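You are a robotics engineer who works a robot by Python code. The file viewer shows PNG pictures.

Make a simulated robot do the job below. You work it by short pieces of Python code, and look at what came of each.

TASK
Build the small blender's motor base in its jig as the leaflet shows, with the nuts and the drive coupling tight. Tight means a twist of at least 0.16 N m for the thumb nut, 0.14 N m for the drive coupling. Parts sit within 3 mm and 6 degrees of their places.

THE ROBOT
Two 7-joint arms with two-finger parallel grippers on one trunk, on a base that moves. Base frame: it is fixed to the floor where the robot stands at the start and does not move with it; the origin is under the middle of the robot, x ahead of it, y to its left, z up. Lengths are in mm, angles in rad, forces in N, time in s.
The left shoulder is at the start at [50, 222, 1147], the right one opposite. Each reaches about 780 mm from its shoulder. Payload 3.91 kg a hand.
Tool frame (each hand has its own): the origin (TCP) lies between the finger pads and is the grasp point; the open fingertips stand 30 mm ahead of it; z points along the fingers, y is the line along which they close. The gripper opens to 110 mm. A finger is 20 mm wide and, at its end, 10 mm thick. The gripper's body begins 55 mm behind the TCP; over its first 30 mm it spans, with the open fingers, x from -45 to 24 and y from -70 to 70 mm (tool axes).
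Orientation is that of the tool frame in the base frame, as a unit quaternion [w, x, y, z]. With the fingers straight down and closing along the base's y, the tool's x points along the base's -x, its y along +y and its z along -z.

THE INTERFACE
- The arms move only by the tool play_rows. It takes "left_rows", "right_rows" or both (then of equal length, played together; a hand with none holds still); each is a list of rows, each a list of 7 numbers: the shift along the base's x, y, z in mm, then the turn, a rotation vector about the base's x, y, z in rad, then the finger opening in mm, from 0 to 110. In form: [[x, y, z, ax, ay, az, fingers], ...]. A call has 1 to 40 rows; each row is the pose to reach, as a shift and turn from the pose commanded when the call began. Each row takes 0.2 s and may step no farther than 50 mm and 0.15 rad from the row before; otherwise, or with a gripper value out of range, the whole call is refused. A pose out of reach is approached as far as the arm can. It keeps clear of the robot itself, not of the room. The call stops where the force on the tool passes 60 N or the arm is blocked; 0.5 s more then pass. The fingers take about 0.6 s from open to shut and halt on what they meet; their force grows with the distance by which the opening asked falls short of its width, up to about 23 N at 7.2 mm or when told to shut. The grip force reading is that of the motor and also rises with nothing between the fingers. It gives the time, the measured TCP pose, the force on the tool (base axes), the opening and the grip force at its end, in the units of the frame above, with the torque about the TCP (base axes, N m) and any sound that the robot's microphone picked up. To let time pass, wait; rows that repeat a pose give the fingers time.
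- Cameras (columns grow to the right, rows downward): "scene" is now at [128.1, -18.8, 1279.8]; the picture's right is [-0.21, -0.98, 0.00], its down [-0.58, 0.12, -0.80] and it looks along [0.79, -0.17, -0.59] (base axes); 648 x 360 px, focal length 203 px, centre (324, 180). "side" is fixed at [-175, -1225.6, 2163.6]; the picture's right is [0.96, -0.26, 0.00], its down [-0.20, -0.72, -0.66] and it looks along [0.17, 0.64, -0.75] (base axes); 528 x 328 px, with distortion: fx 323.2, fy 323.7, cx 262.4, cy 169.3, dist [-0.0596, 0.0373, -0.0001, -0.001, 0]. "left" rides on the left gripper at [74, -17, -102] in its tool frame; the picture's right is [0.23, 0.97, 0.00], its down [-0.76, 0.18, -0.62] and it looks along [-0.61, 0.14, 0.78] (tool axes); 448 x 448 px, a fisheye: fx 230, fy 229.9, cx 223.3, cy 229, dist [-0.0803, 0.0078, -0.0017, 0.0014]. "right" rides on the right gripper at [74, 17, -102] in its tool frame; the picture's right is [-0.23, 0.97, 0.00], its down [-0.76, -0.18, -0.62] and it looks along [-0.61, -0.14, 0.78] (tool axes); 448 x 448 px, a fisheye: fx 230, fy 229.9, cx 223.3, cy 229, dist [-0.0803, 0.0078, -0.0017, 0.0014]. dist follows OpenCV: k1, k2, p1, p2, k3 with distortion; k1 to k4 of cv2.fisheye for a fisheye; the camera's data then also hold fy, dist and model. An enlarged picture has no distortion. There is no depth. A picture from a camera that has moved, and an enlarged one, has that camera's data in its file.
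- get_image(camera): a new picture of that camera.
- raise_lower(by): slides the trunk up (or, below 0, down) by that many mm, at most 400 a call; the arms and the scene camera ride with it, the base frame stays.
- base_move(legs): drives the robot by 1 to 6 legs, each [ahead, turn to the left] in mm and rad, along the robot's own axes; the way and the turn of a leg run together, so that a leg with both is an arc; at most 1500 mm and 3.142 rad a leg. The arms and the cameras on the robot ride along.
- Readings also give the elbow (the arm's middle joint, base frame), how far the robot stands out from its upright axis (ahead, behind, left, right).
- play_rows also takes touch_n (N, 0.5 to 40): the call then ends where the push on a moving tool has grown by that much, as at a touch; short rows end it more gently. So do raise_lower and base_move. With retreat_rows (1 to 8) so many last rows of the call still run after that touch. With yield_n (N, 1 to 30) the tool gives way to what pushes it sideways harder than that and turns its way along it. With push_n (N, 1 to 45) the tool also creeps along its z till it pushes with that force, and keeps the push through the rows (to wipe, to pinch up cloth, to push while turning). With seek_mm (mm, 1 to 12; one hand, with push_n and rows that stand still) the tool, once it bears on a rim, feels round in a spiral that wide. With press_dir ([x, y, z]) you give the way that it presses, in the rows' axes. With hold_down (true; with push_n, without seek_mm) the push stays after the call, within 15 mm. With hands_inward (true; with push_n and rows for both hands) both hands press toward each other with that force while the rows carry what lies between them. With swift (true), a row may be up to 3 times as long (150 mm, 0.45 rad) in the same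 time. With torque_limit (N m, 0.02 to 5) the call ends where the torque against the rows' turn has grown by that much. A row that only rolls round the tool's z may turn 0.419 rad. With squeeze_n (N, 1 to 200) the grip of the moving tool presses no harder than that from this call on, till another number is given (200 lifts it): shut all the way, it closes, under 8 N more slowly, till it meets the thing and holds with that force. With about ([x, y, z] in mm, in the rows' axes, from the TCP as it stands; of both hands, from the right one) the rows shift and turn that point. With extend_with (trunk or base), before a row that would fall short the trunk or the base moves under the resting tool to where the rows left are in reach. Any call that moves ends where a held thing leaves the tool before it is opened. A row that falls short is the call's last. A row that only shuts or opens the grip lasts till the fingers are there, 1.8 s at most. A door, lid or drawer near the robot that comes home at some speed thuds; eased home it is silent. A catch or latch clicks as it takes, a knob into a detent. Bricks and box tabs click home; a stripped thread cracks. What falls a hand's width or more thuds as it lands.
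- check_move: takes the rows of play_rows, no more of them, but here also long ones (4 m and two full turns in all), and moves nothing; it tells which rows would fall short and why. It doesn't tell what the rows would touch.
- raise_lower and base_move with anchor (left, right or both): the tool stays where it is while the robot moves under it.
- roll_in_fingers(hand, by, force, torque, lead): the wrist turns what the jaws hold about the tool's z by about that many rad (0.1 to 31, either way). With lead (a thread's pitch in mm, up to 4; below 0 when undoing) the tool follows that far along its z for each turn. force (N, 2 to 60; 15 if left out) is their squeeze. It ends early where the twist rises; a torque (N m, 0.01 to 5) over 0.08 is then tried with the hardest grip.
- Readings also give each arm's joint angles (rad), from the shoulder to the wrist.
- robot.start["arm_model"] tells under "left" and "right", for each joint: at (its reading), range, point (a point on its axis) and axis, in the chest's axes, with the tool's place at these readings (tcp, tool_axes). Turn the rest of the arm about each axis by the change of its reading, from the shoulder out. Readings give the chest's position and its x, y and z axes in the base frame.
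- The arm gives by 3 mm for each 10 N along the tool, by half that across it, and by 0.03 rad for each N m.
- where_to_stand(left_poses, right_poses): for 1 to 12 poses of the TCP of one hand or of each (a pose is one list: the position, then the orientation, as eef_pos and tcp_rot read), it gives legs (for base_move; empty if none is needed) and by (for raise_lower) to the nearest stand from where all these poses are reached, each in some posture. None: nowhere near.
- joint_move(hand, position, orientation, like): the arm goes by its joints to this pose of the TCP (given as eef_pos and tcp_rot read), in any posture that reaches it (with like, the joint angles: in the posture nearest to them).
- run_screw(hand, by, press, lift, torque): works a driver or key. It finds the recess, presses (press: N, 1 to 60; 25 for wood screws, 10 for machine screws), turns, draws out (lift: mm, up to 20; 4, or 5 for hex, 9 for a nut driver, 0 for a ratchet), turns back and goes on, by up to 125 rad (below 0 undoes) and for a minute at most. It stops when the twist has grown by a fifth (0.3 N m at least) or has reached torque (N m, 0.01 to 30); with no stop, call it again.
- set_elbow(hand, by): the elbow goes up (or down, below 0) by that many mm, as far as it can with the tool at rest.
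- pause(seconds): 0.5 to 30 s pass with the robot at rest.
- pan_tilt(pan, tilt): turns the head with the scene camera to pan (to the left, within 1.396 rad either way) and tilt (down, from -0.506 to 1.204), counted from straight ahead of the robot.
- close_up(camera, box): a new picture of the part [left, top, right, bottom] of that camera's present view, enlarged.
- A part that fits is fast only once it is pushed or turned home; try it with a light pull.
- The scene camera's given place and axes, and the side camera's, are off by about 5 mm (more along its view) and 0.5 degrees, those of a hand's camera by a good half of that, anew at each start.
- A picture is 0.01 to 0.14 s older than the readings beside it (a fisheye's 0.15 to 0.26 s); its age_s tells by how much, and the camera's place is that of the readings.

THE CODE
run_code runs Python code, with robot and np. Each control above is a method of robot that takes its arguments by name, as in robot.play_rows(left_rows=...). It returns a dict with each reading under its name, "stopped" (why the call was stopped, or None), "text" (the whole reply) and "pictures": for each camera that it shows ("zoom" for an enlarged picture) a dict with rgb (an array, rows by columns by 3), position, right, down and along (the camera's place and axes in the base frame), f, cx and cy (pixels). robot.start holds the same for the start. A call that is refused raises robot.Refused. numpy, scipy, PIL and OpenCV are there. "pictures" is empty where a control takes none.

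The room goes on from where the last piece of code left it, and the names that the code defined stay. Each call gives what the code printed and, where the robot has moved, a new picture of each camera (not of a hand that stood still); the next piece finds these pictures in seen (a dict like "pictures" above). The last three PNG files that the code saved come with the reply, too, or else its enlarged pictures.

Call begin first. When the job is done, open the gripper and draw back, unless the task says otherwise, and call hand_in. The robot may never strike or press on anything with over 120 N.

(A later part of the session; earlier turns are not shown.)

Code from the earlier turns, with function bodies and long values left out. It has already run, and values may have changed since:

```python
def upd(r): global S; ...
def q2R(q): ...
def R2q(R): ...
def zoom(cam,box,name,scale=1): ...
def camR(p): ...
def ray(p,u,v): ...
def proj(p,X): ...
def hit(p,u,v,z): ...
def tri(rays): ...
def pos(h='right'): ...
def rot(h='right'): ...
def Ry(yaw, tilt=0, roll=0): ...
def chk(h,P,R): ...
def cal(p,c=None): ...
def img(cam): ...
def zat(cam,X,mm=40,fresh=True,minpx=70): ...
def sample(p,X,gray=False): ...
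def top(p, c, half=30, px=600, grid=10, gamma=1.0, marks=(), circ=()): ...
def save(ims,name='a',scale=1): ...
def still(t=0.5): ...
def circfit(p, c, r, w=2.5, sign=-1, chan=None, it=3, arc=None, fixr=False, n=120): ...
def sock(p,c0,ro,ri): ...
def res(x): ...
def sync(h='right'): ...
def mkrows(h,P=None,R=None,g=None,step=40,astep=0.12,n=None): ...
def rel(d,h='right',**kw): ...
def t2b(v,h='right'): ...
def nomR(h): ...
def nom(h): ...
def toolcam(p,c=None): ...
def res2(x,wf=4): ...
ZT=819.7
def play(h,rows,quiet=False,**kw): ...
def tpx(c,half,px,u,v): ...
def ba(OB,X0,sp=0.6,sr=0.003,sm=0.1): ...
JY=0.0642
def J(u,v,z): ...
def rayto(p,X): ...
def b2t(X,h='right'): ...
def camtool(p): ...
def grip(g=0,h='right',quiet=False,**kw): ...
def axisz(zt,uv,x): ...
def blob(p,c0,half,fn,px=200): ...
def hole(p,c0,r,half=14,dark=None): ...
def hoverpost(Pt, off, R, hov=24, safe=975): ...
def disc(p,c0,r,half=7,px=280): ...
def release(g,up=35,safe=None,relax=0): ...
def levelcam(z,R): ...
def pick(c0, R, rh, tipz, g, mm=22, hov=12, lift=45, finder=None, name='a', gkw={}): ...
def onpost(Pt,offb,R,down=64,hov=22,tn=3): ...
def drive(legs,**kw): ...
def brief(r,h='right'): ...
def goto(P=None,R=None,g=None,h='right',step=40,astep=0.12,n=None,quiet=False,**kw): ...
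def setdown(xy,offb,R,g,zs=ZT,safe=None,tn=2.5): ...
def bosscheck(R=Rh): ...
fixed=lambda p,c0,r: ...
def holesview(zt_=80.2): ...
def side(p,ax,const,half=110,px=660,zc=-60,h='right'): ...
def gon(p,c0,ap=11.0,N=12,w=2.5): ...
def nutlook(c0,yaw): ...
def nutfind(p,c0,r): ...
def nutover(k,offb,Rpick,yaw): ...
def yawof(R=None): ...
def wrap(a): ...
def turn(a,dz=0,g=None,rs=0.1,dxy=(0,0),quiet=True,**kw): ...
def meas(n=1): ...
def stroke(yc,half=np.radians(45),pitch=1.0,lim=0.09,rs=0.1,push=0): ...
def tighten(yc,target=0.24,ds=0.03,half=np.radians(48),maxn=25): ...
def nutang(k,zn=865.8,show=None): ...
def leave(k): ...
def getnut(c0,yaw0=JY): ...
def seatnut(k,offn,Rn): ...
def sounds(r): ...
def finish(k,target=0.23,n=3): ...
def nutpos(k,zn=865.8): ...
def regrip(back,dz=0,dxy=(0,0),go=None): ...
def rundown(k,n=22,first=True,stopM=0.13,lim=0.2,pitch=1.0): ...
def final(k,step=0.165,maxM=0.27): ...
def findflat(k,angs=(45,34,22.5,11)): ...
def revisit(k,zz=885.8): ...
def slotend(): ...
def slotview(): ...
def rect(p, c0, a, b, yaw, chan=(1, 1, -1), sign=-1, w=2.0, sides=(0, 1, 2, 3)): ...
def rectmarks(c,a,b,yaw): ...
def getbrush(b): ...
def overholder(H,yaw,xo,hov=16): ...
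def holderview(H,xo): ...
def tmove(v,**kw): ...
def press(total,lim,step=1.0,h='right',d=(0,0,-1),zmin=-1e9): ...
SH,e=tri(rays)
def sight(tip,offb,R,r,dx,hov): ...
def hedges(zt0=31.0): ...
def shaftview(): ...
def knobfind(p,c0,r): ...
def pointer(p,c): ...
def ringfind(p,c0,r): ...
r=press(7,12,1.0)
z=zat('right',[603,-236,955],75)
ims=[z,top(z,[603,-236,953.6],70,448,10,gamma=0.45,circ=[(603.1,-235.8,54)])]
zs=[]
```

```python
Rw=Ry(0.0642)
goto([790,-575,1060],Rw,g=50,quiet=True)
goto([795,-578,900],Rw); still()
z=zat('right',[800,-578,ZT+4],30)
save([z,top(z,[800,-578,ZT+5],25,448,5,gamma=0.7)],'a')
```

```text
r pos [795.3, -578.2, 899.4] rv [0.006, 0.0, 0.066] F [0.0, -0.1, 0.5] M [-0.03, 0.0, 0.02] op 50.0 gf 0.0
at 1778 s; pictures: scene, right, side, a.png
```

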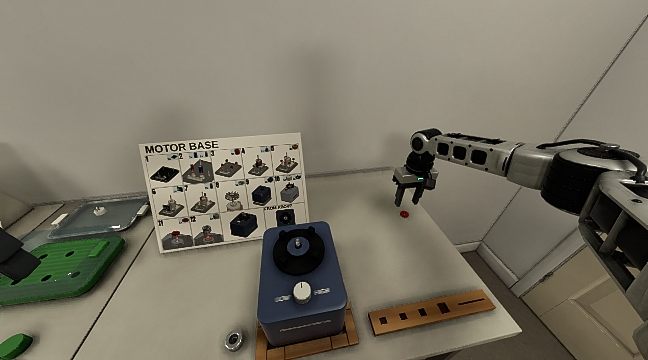

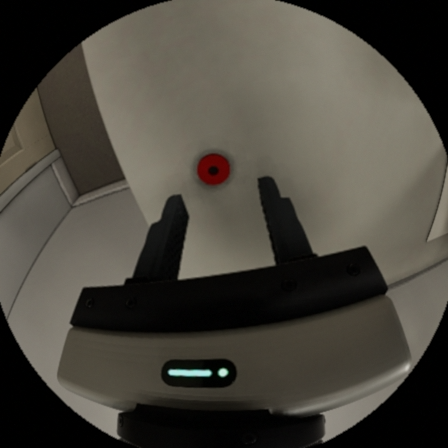

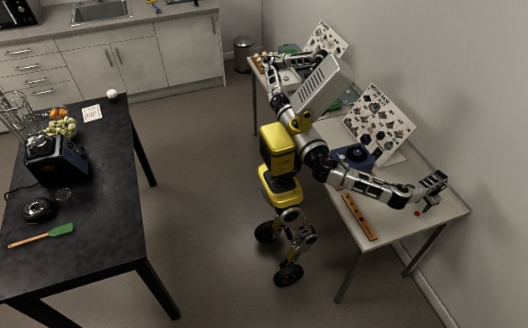

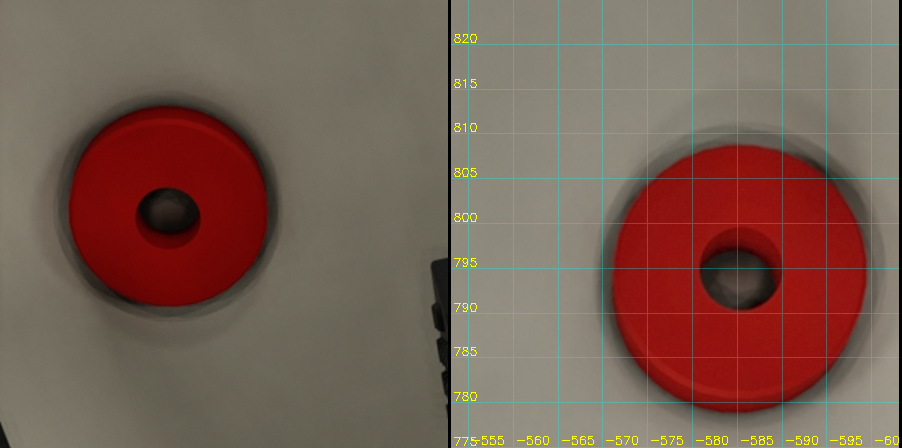

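```python
def wfind(p,c0,r):
    away=np.arctan2(*(np.array(c0)-p['position'])[[1,0]])
    c,ro,e=circfit(p,c0,14.0,3.0,-1,chan=(1,-1,0),arc=(away-1.5,away+1.5))
    c2,r2,e2=circfit(p,c,r,1.0,1,chan=(1,-1,0),arc=(away+np.pi-1.4,away+np.pi+1.4))
    print(' outer',c,round(ro,2),round(e,2),'hole',c2,round(r2,2),round(e2,2))
    return c2,r2,e2
wfind(z,np.array([794.8,-585.4,824.7]),4.6)
ow,rw=pick([794.8,-585.4,824.7],Rw,4.6,ZT+1.2,42,finder=wfind)
```

```text
outer [ 794.63 -585.27  824.7 ] 14.18 0.0 hole [ 794.91 -585.35  824.7 ] 4.59 0.0
 outer [ 793.97 -585.66  824.7 ] 14.1 0.0 hole [ 794.26 -585.7   824.7 ] 4.58 0.0
seen [ 794.26 -585.7   824.7 ] 4.58 0.0 tool [ 795.34 -585.88  866.44]
r pos [793.6, -585.7, 849.0] rv [-0.004, 0.002, 0.066] F [-0.6, -1.3, -0.3] M [0.04, -0.03, 0.0] op 41.8 gf 0.0
r pos [793.6, -585.8, 849.1] rv [-0.004, 0.0, 0.066] F [-0.4, -0.5, 0.3] M [-0.01, 0.0, -0.01] op 27.3 gf 23.4 meanF [0.02, -0.14, 0.24]
r pos [793.9, -584.4, 894.9] rv [-0.004, 0.0, 0.066] F [-0.5, -0.3, -0.7] M [0.01, 0.03, -0.01] op 27.3 gf 23.2 meanF [-0.1, 0.07, -0.03]
 outer [  0.77  -0.1  -25.3 ] 13.64 0.05 hole [  0.52  -0.17 -25.3 ] 4.61 0.0
expected [  0.33   0.05 -25.3 ] found [  0.52  -0.17 -25.3 ] 4.612 0.0
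at 1785 s; pictures: scene, right, side, a.png
```

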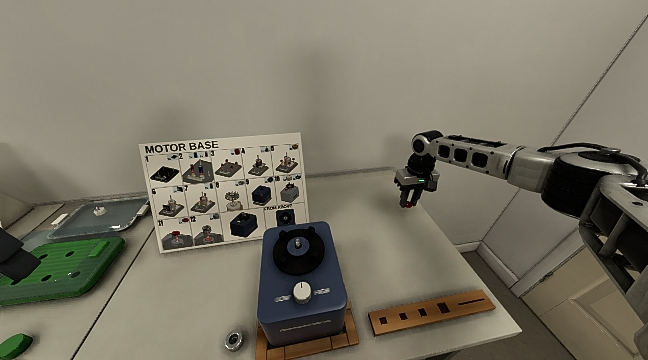

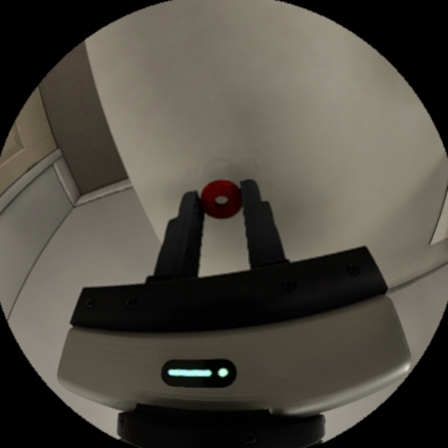

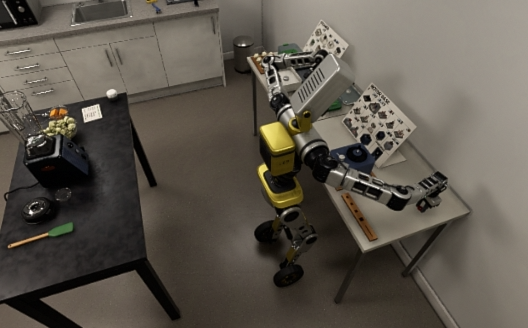

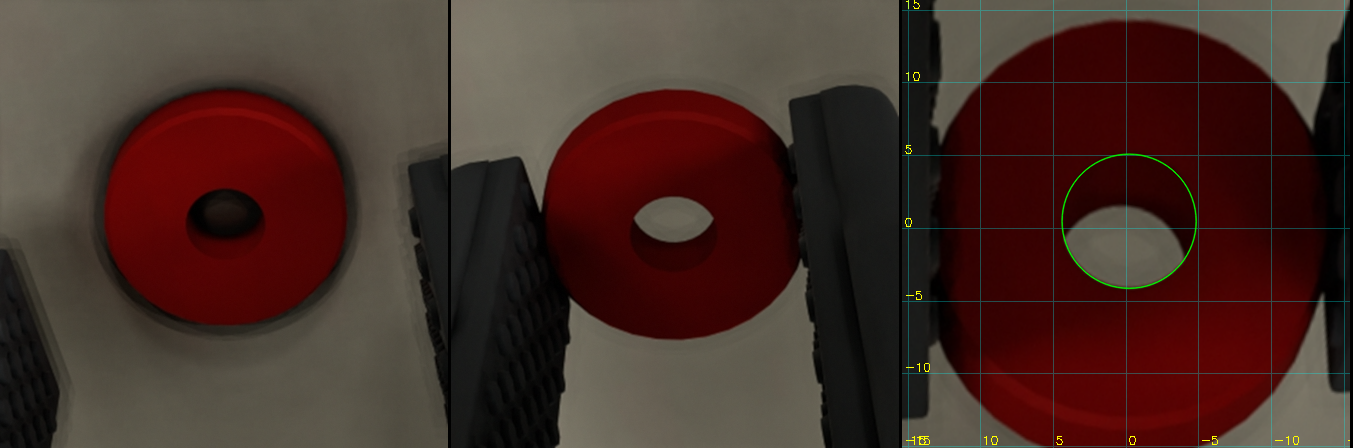

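```python
goto([790,-580,1060],Rw,quiet=True)
goto([620,-236,1060],Rw,quiet=True)
offw=np.array([0.55,-0.17,-31.2])
d,im=sight(SH,offw,Rw,3.0,18,4)
save([im,zat('right',SH,35)],'a')
```

```text
tip [ 603.39 -237.24  985.44] 0.58 move [-17.36  -0.49  -4.75]
at 1791 s; pictures: scene, right, side, a.png
```

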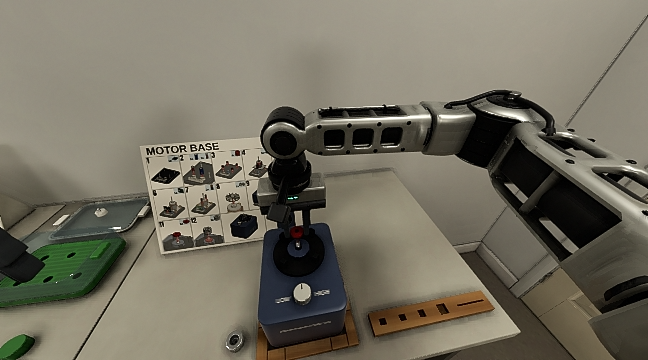

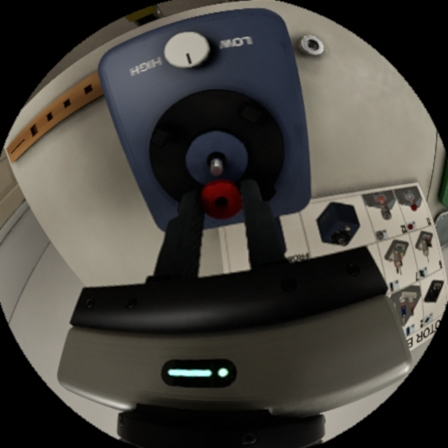

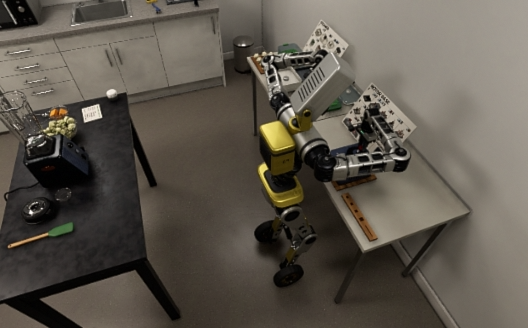

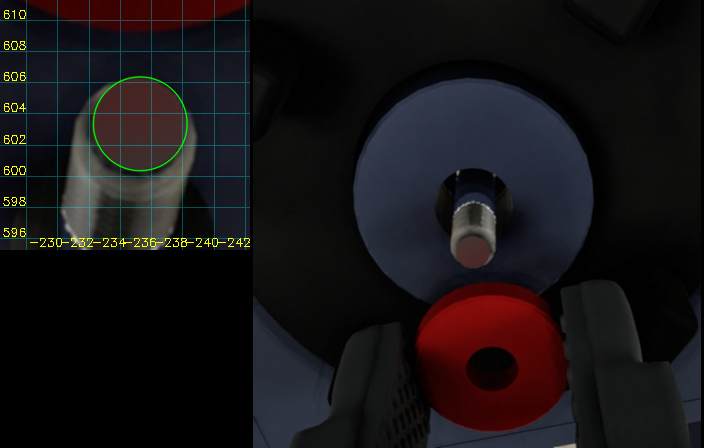

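```python
rel([d[0],d[1],0],step=5,quiet=True); print(pos())
r=rel([0,0,d[2]-8],step=1.0,touch_n=2.0)
brief(still())
save([zat('right',SH,22),zat('scene',SH,40)],'a')
```

```text
[ 602.7 -236.5 1021.7]
r pos [602.9, -236.6, 1014.2] rv [0.004, -0.002, 0.068] F [0.5, 0.4, 1.3] M [-0.02, 0.0, 0.01] op 27.3 gf 23.0 stopped in row 9 (right hand): the force on the tool changed by as much as was asked
r pos [602.8, -236.7, 1014.3] rv [0.004, -0.002, 0.068] F [0.2, 0.2, 0.0] M [-0.02, 0.02, -0.01] op 27.3 gf 23.4 meanF [0.22, 0.21, 0.23]
at 1795 s; pictures: scene, right, side, a.png
```

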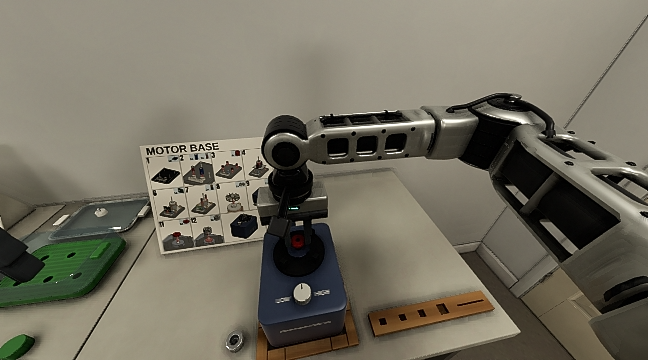

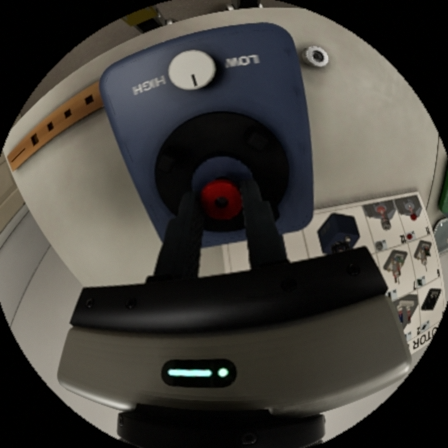

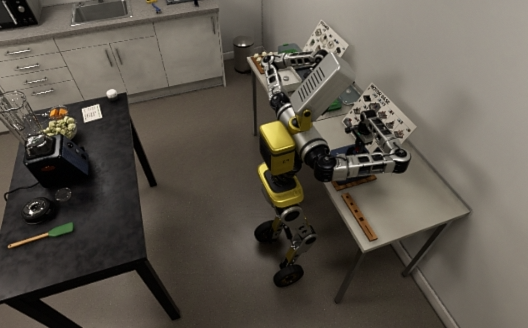

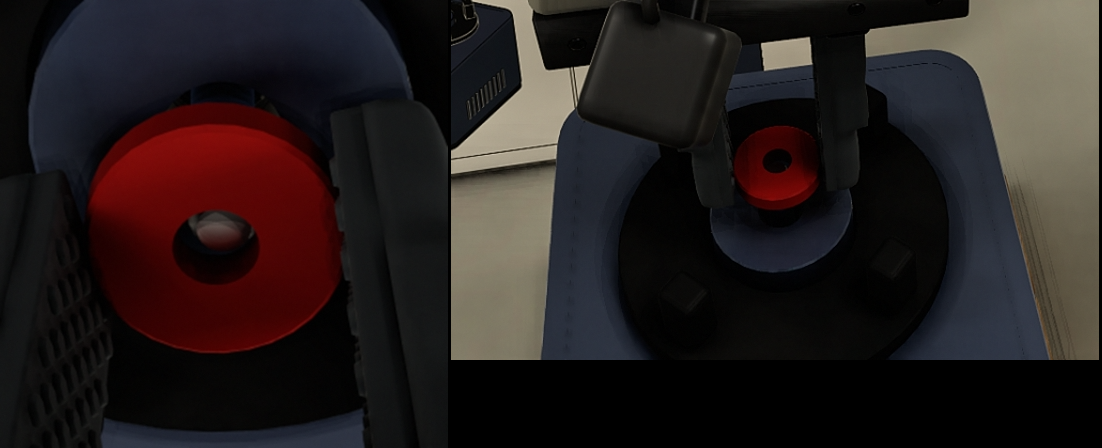

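```python
r=rel([0,0,-21],step=1.0,touch_n=3.0)
brief(still())
save([zat('right',SH-[0,0,8],22),zat('scene',SH,40)],'a')
```

```text
r pos [603.2, -236.5, 1013.9] rv [0.004, -0.002, 0.068] F [0.0, -0.4, 0.3] M [-0.01, -0.01, -0.02] op 27.3 gf 23.3 stopped in row 3 (right hand): the force on the tool changed by as much as was asked
r pos [603.2, -236.5, 1013.9] rv [0.004, -0.002, 0.068] F [0.1, -0.1, 0.3] M [-0.03, 0.01, 0.0] op 27.3 gf 23.1 meanF [0.27, 0.06, 0.24]
at 1796 s; pictures: scene, side, a.png
```

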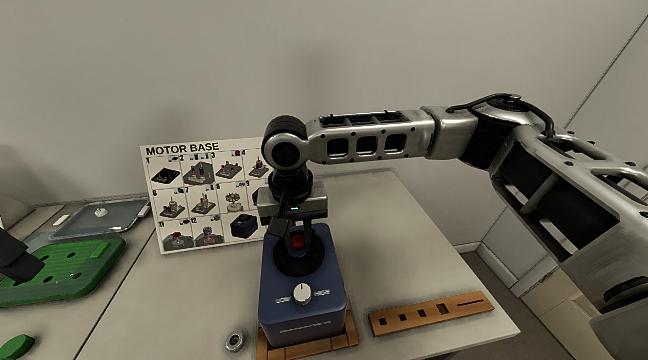

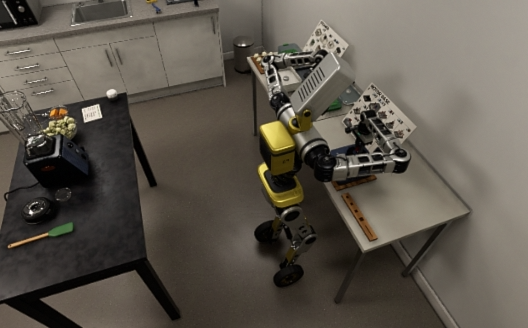

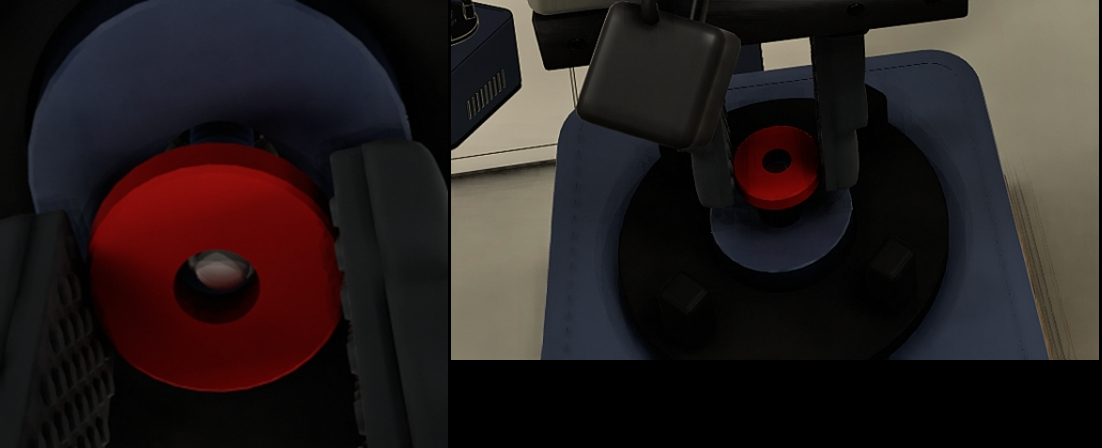

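```python
z=zat('right',SH,22); T,Rc=camtool(z); T2=(T+pos())/2; z['position']=z['position']+T2-T
print(T,pos())
ct=T2+[0.55,-0.17,-25.3]
c2,r2,e2=circfit(z,ct,4.6,1.2,1,chan=(1,-1,0)); print('hole top',c2,r2,e2)
c,_,e=disc(z,SH,3.0,half=7); print('tip',c,e)
save([top(z,ct,8,448,2,gamma=0.6,circ=[(*c2[:2],r2)]),top(z,[*ct[:2],985.4],8,448,2,gamma=0.6,circ=[(*c2[:2],r2),(*c2[:2],3.0)]),top(z,ct,18,448,2,gamma=0.6,circ=[(*c2[:2],14)])],'a')
```

```text
[ 602.08 -236.65 1015.55] [ 603.2 -236.5 1013.9]
hole top [ 603.3  -236.69  989.42] 4.622197126563198 0.0009135911261981438
tip [ 599.84 -233.59  985.44] -0.06902010545404241
at 1796 s; pictures: a.png
```

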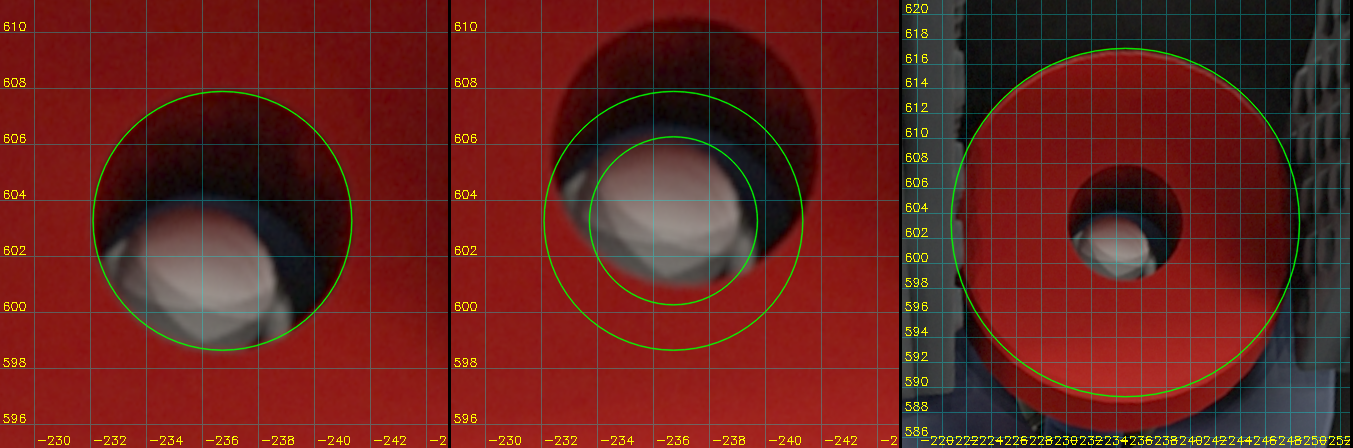

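```python
rel([0,0.35,0],quiet=True,n=2)
r=press(4,4,0.5)
save([zat('right',SH-[0,0,0],22),zat('scene',SH,40)],'a')
```

```text
[ 603.2 -236.5 1013.9] [ 0.1  -0.2   0.01] [-0.01, -0.02, 0.03]
[ 602.8 -237.8 1012.1] [ 0.19 -0.03  0.62] [0.01, -0.07, -0.02]
[ 602.8 -237.8 1012.1] [ 0.58 -0.17  0.16] [-0.01, -0.03, 0.01]
[ 602.5 -237.2 1011. ] [ 0.36  0.31 -0.16] [0.0, -0.02, -0.02]
[ 602.5 -237.1 1011. ] [ 0.06 -0.01  0.23] [-0.01, 0.01, 0.02]
[ 602.2 -236.7 1011.1] [-0.18 -0.51 -0.17] [0.0, -0.02, 0.02]
[ 602.2 -236.7 1011.1] [ 0.22  0.45 -0.29] [-0.01, 0.03, 0.0]
[ 603.3 -237.4 1010.7] [ 0.25  0.12 -0.23] [0.01, 0.0, -0.02]
at 1802 s; pictures: scene, right, side, a.png
```

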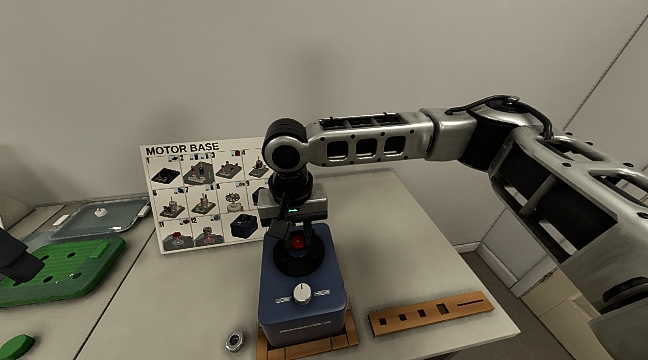

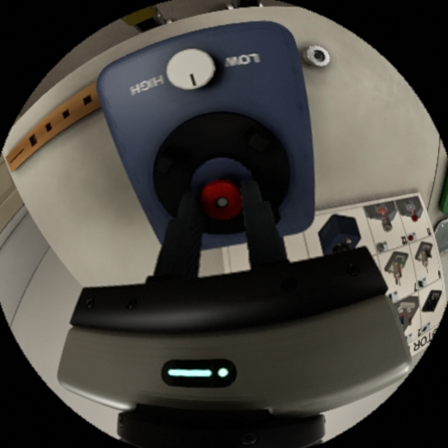

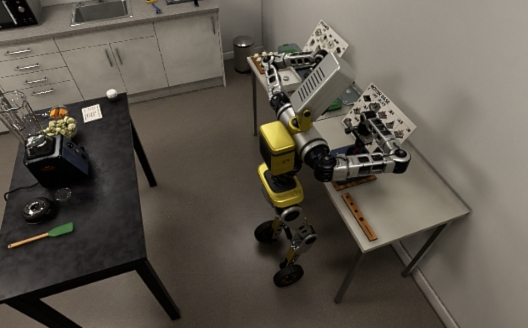

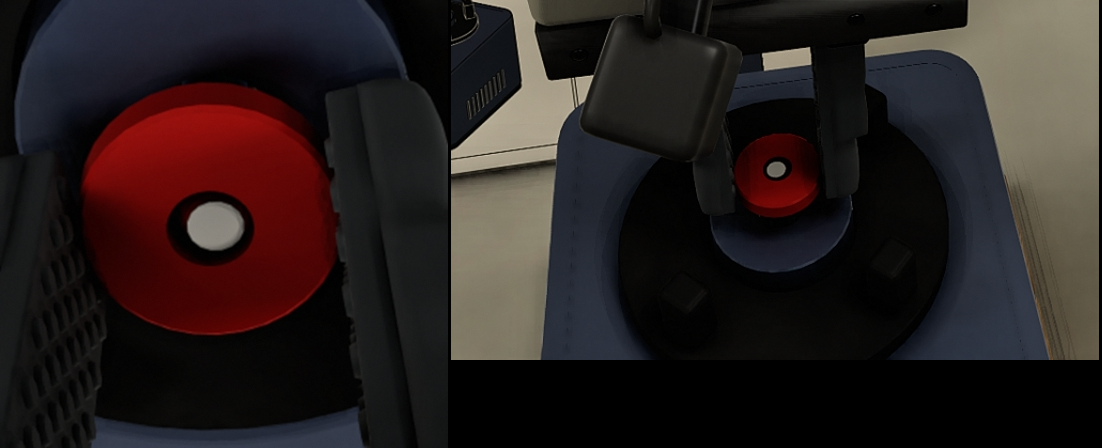

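```python
rel([0,0.3,0],quiet=True,n=2)
r=rel([0,0,-19],step=1.0,touch_n=4.0)
brief(still())
save([zat('right',SH-[0,0,15],26),zat('scene',SH,40)],'a')
```

```text
r pos [602.6, -236.1, 996.0] rv [0.004, -0.002, 0.068] F [0.4, -0.7, 0.1] M [0.0, -0.03, -0.01] op 27.3 gf 23.3 stopped in row 18 (right hand): the force on the tool changed by as much as was asked
r pos [602.6, -236.1, 996.0] rv [0.004, -0.002, 0.068] F [-0.3, 0.3, 0.2] M [0.01, 0.01, -0.02] op 27.3 gf 23.0 meanF [0.11, 0.83, 0.29]
at 1807 s; pictures: scene, right, side, a.png
```

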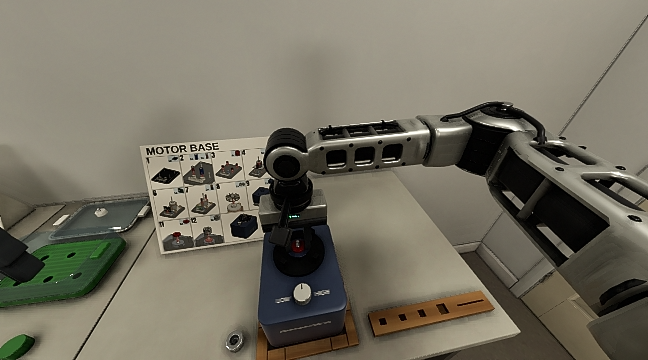

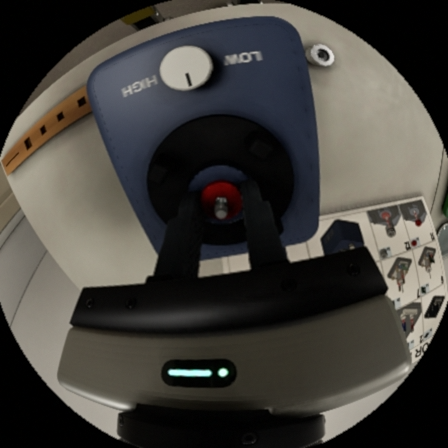

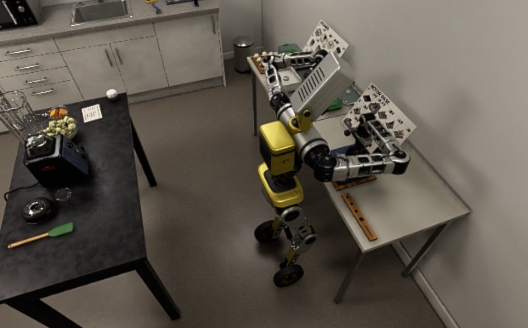

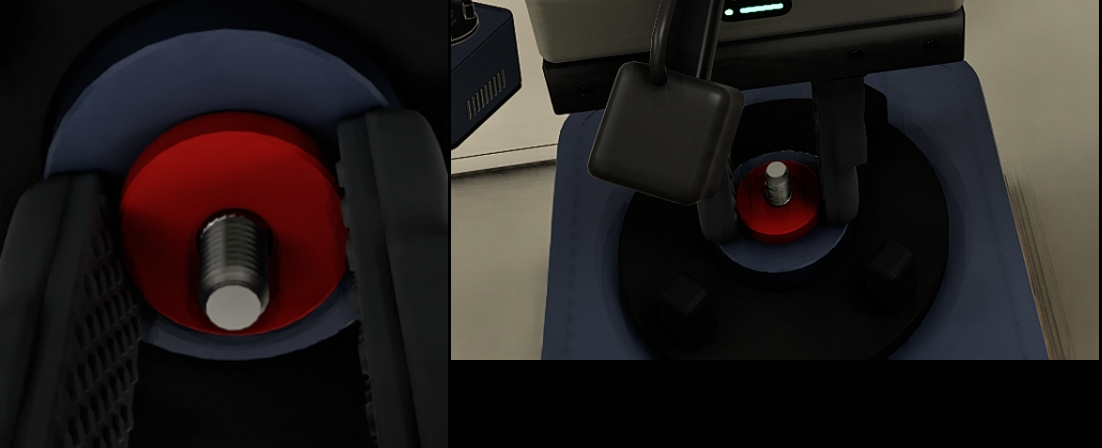

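```python
r=press(4,5,0.8)
play('right',[[0,0,2,0,0,0,0]]*3,quiet=True); sync()
grip(42); rel([0,0,30],step=6,quiet=True); still()
z=zat('right',SH-[0,0,15],30)
goto([*pos()[:2],1065],quiet=True); still()
save([z,zat('scene',SH-[0,0,15],35)],'a')
```

```text
[ 602.6 -236.   996. ] [0.12 0.05 2.21] [-0.03, -0.01, 0.03]
[ 602.6 -236.   995.9] [-0.61  0.37  4.42] [-0.07, 0.03, 0.01]
[ 602.6 -236.   995.9] [-0.12 -0.49  4.38] [-0.1, 0.02, 0.03]
[ 602.6 -236.   995.9] [-0.26 -0.26  6.55] [-0.11, 0.08, 0.03]
r pos [602.5, -236.1, 996.1] rv [0.004, -0.002, 0.068] F [-1.1, 0.4, -0.8] M [0.01, 0.02, 0.05] op 41.9 gf 0.1 meanF [-0.23, 0.25, 0.24]
at 1815 s; pictures: scene, right, side, a.png
```

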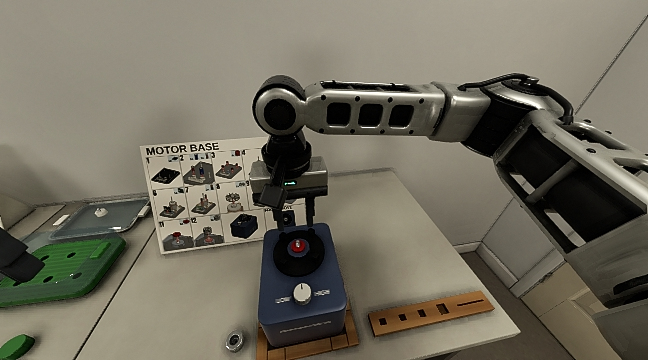

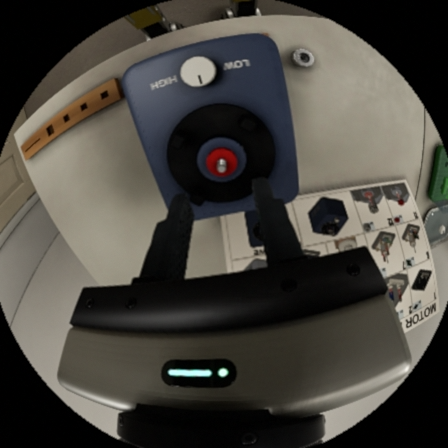

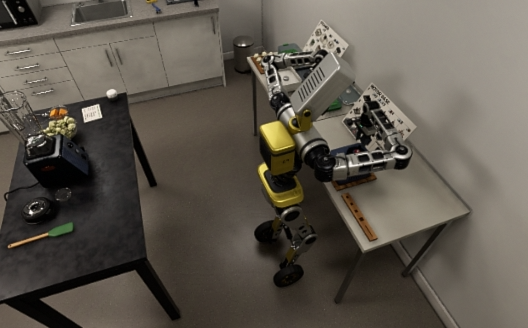

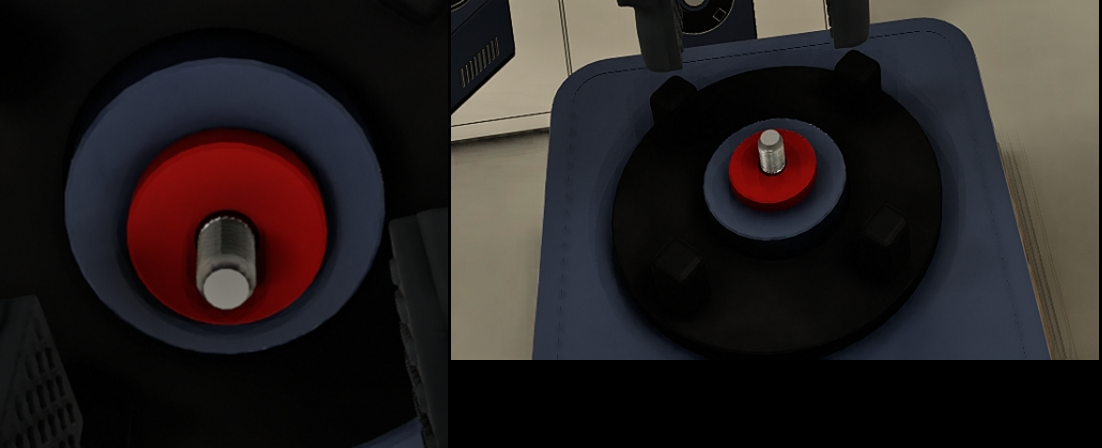

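```python
print(pos('left'))
goto([520,-95,1040],Ry(JY),g=46); still()
z=zat('right',[494.5,-100,842],28)
p=img('right')
save([z,top(z,[494.5,-100,842],24,448,5,gamma=0.8),top(p,[520,-140,947.7],90,448,10,gamma=0.7)],'a')
for yw in (-1.0,-1.3,-1.5):
    rows=mkrows('right',[494.5,-100,1000],Ry(yw),46,40,0.12,None)
    print(yw,robot.check_move(right_rows=rows)['text'][:300])
```

```text
[ 483.6   95.2 1150.1]
r pos [519.2, -94.7, 1039.6] rv [-0.002, -0.004, 0.056] F [0.1, -0.1, 0.0] M [0.04, -0.01, -0.01] op 45.8 gf 0.0
-1.0 every row is in reach
-1.3 every row is in reach
-1.5 right hand would fall short: row 14 (row 14: the arm would meet the robot's body; short by 4.0 mm and 0.122 rad; another posture of the arm reaches the last pose; with extend_with the robot looks for a place from which the rows are in reach)
at 1817 s; pictures: scene, right, side, a.png
```

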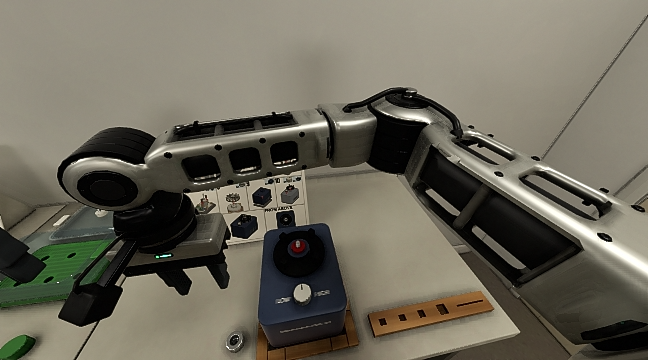

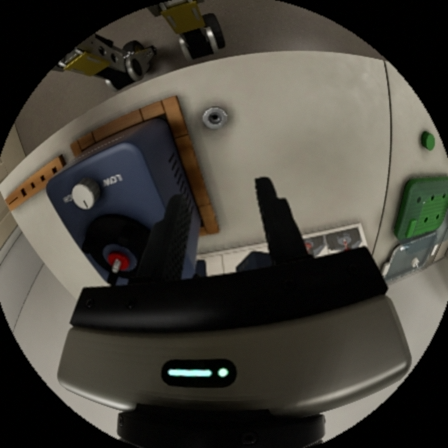

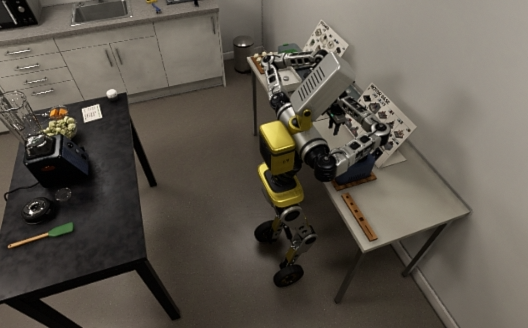

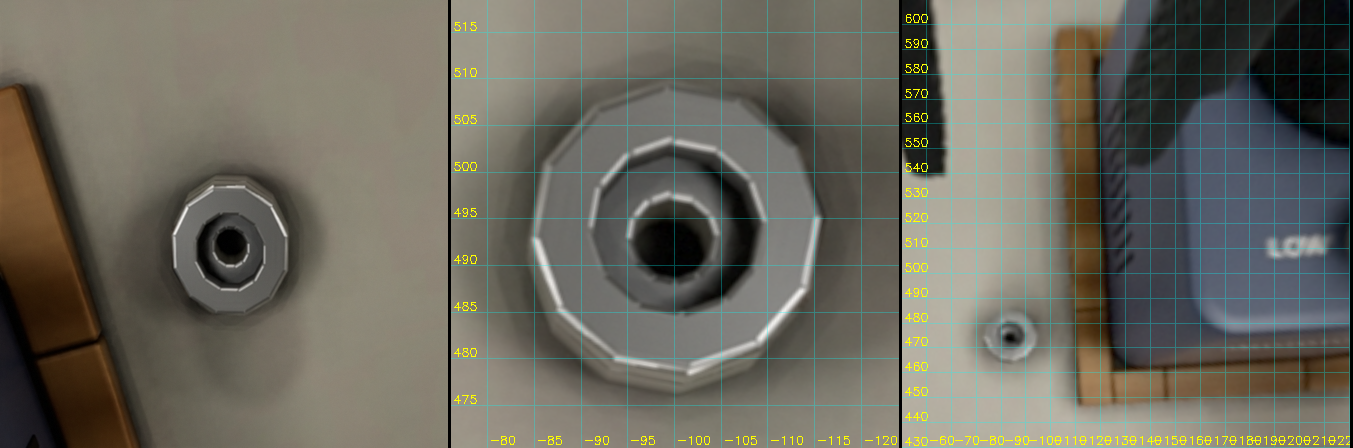

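```python
zA=z
Rc0=Ry(JY)
goto([492,-92,960],Rc0,g=44,quiet=True)
r=goto([492,-95,886],Rc0,step=6,touch_n=3); still()
zB=zat('right',[494,-100.5,842],24); T,_=camtool(zB); T2=(T+pos())/2; zB['position']=zB['position']+T2-T
for h in (836,839,842,845):
    a=circfit(zA,[494,-100.4,h],9.0,2.0,1); b=circfit(zB,[494,-100.4,h],9.0,2.0,1); print(h,a,b)
save([zB,top(zB,[494,-100.5,842],24,448,5,gamma=0.8),zat('scene',[494,-130,900],110)],'a')
```

```text
r pos [492.6, -95.2, 884.1] rv [0.002, 0.002, 0.06] F [0.2, 0.3, -0.4] M [0.01, 0.03, 0.01] op 44.3 gf 0.0
836 (array([ 494.98, -100.54,  836.  ]), np.float64(9.136098819514384), 0.07310422021414445) (array([ 496.4 , -100.62,  836.  ]), np.float64(8.985811180720257), 0.05104979128211795)
839 (array([ 494.46, -100.35,  839.  ]), np.float64(9.04661998794803), 0.0728117590423128) (array([ 494.82, -100.24,  839.  ]), np.float64(8.809440889009917), 0.051277866605624965)
842 (array([ 493.93, -100.16,  842.  ]), np.float64(8.956297250792149), 0.0735737877290089) (array([493.23, -99.86, 842.  ]), np.float64(8.630379835758983), 0.0523693407548705)
845 (array([493.4 , -99.97, 845.  ]), np.float64(8.86709059830659), 0.07123186800413683) (array([491.64, -99.48, 845.  ]), np.float64(8.456462556754792), 0.04992653149657038)
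at 1822 s; pictures: scene, right, side, a.png
```

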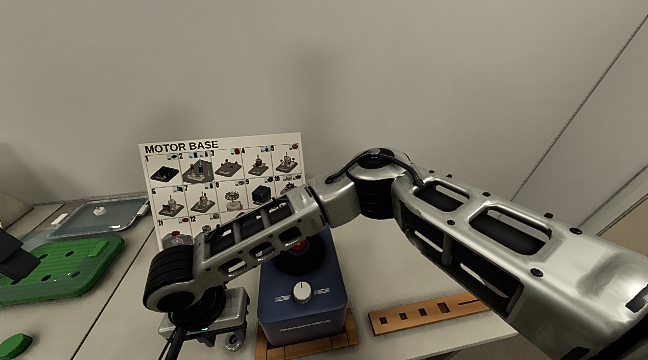

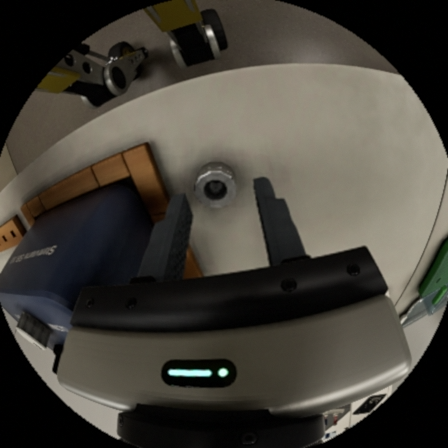

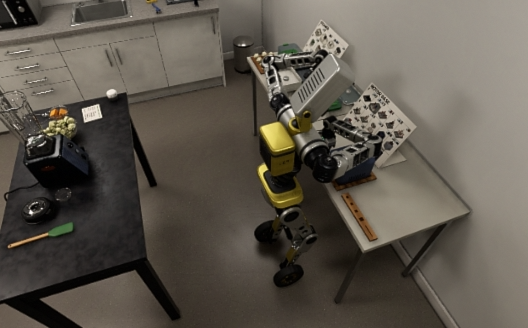

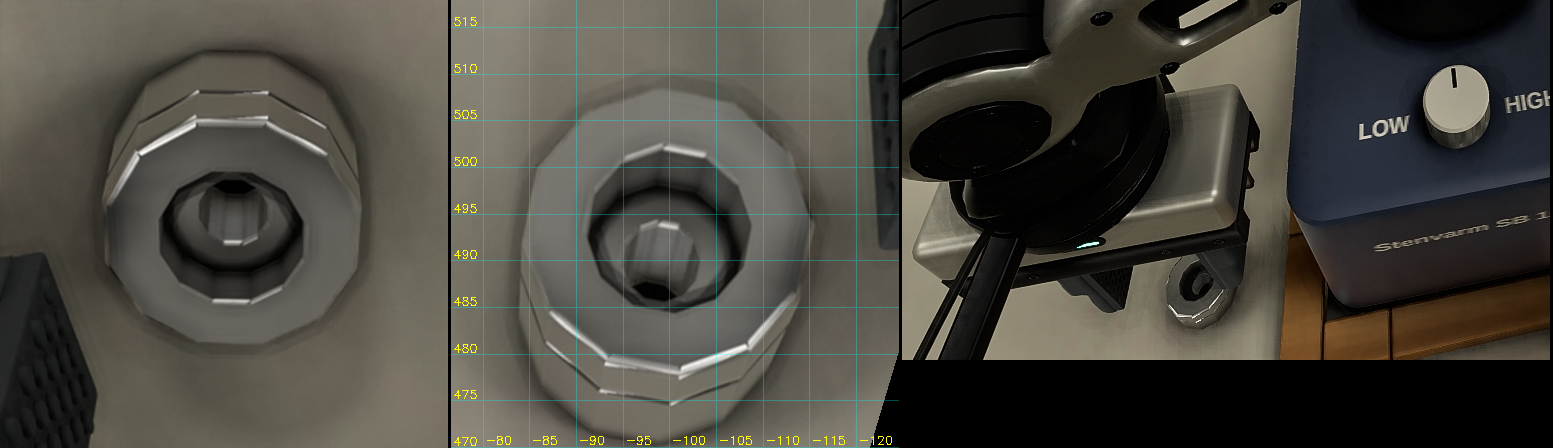

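```python
def cfind(p,c0,r): return circfit(p,c0,r,2.0,1)
oc,rc=pick([494.3,-100.2,839.9],Rc0,8.75,ZT+4.5,42,mm=24,hov=12,lift=45,finder=cfind)
```

```text
seen [ 494.65 -100.32  839.9 ] 8.82 0.05 tool [494.27 -99.9  882.99]
r pos [493.8, -100.9, 853.5] rv [0.002, 0.002, 0.06] F [0.5, -1.2, 0.7] M [0.01, 0.01, -0.02] op 42.0 gf 0.1
r pos [493.6, -100.8, 853.6] rv [0.002, 0.002, 0.06] F [0.6, -0.9, 0.4] M [0.0, -0.04, 0.0] op 30.5 gf 23.1 meanF [-0.01, -0.02, 0.09]
r pos [494.1, -100.1, 897.3] rv [0.002, 0.002, 0.06] F [1.1, 0.1, -0.8] M [0.0, 0.0, 0.02] op 30.5 gf 22.6 meanF [0.07, -0.05, -0.9]
expected [  0.53   0.24 -14.  ] found [  0.3   -0.13 -14.  ] 8.811 0.05
at 1829 s; pictures: scene, right, side, a.png
```

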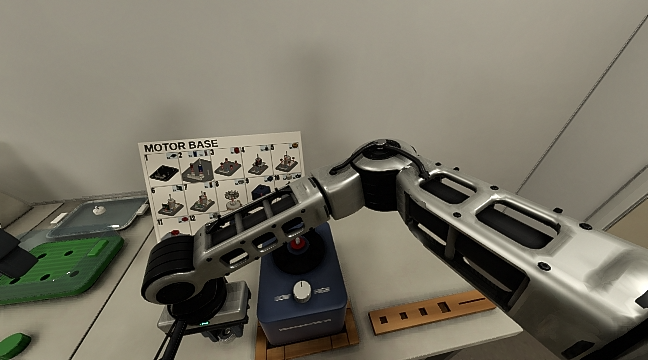

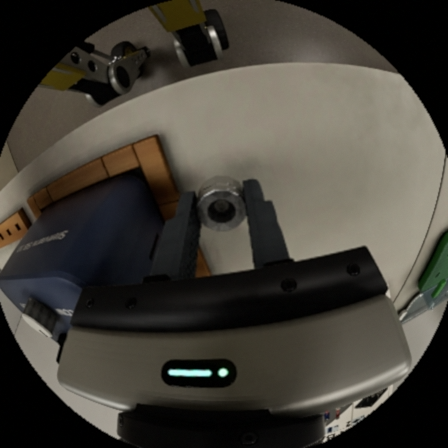

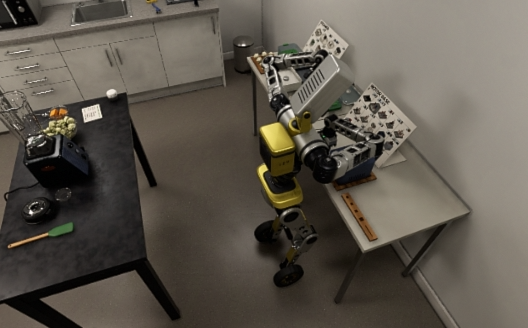

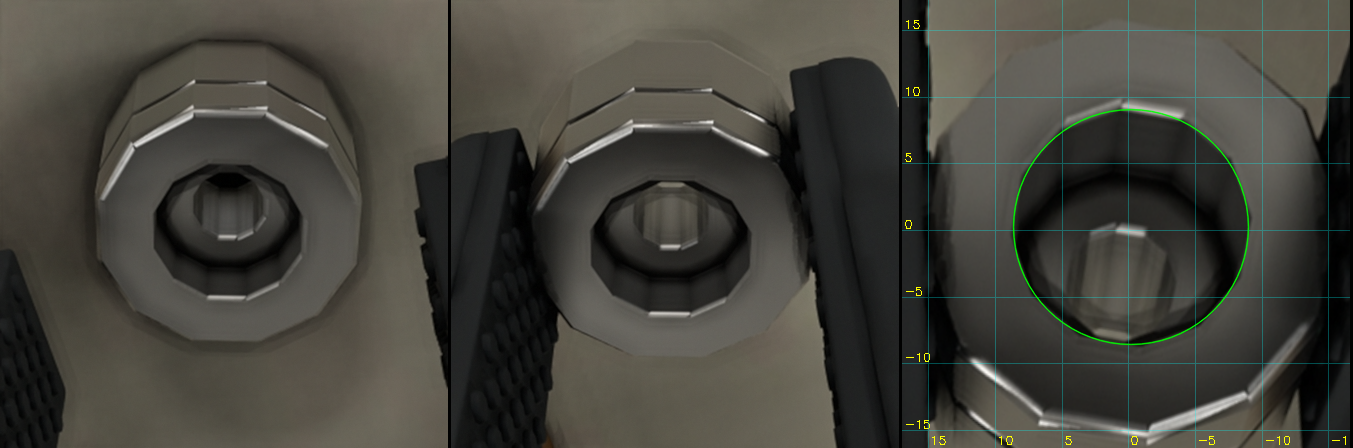

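```python
goto([494,-94,960],Rc0,step=15,quiet=True)
goto([494,-94,1065],Rc0,quiet=True)
goto([622,-236,1065],Rc0,quiet=True)
offc=np.array([0.3,-0.13,-34.2])
d,im=sight(SH,offc,Rc0,3.0,19,4)
save([im,zat('right',SH,35)],'a')
```

```text
tip [ 603.64 -236.69  985.44] 0.69 move [-19.59  -0.36  -4.57]
at 1835 s; pictures: scene, right, side, a.png
```

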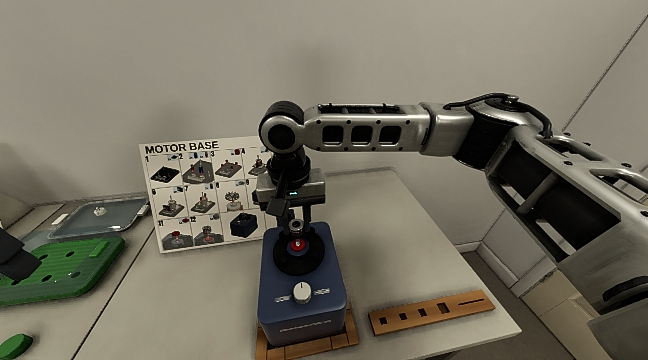

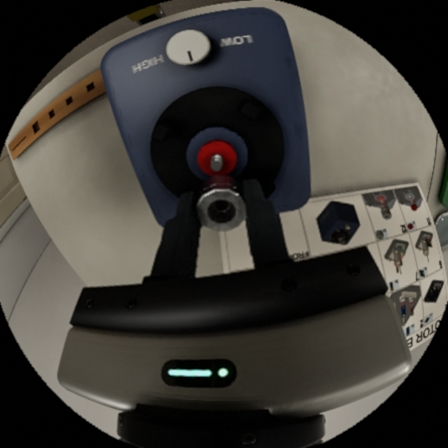

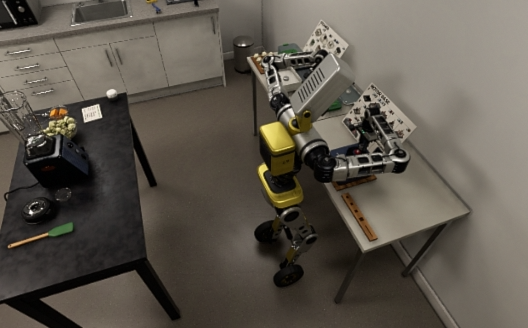

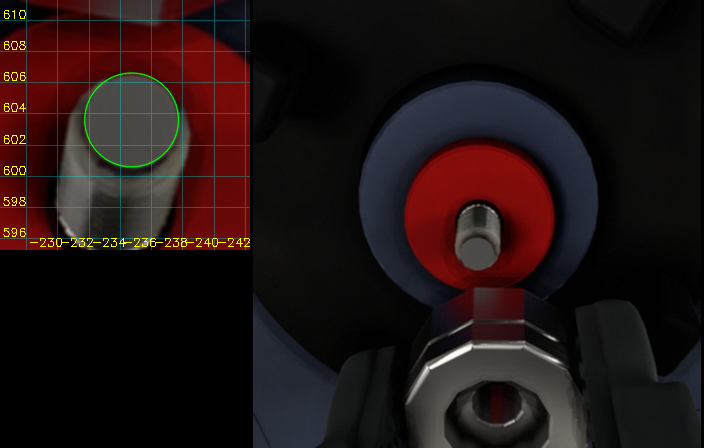

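```python
rel([d[0],d[1]+0.3,0],step=5,quiet=True); print(pos())
r=rel([0,0,d[2]-16],step=1.0,touch_n=3.0)
brief(still())
save([zat('right',SH+[0,0,5],26),zat('scene',SH,40)],'a')
```

```text
[ 602.  -236.6 1024.8]
r pos [602.3, -236.8, 1011.1] rv [-0.002, 0.0, 0.07] F [0.9, 0.2, 0.2] M [0.03, -0.01, -0.02] op 30.0 gf 22.9 stopped in row 15 (right hand): the force on the tool changed by as much as was asked
r pos [602.3, -236.8, 1011.1] rv [-0.002, 0.0, 0.07] F [2.7, -0.6, 0.6] M [0.01, -0.02, 0.0] op 30.0 gf 22.2 meanF [2.03, 0.64, 0.29]
at 1840 s; pictures: scene, right, side, a.png
```

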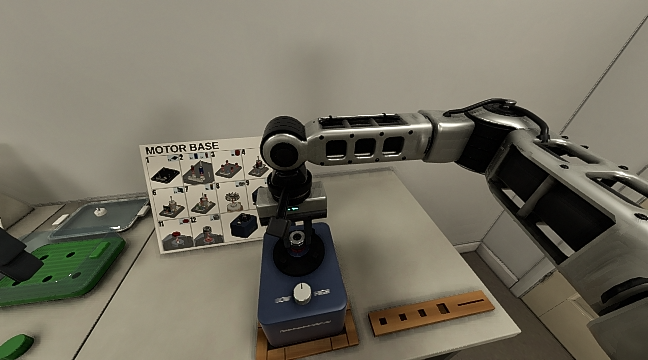

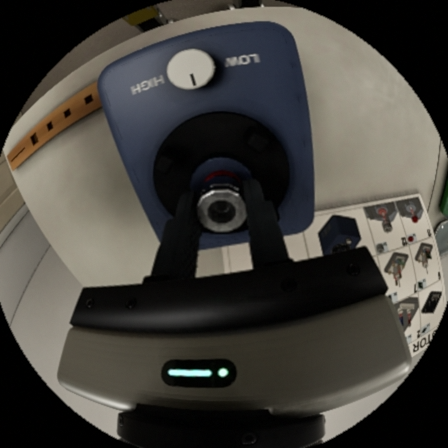

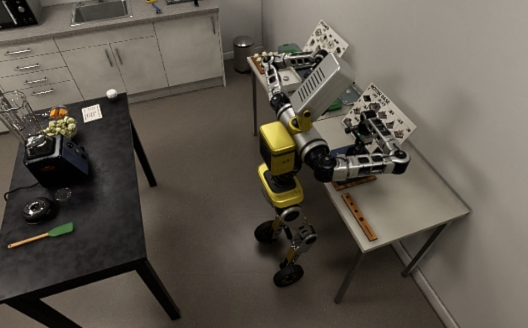

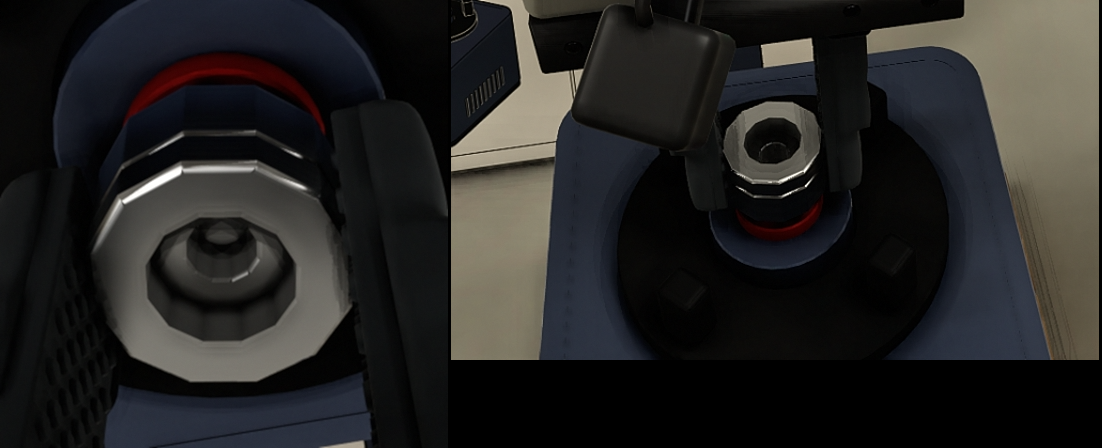

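```python
rel([0.4,0.1,0],quiet=True,n=2)
r=press(5,4,0.6)
```

```text
[ 602.2 -236.8 1011.1] [ 2.79 -0.63  0.23] [-0.02, -0.05, -0.01]
[ 602.3 -236.8 1011.1] [ 0.96 -0.53  2.71] [-0.02, -0.05, -0.01]
[ 602.3 -236.7 1011.1] [ 0.31 -0.63  2.51] [-0.04, -0.01, -0.03]
[ 602.2 -236.7 1011.1] [ 0.41 -0.08  5.22] [-0.07, -0.03, -0.01]
at 1843 s; pictures: scene, side
```

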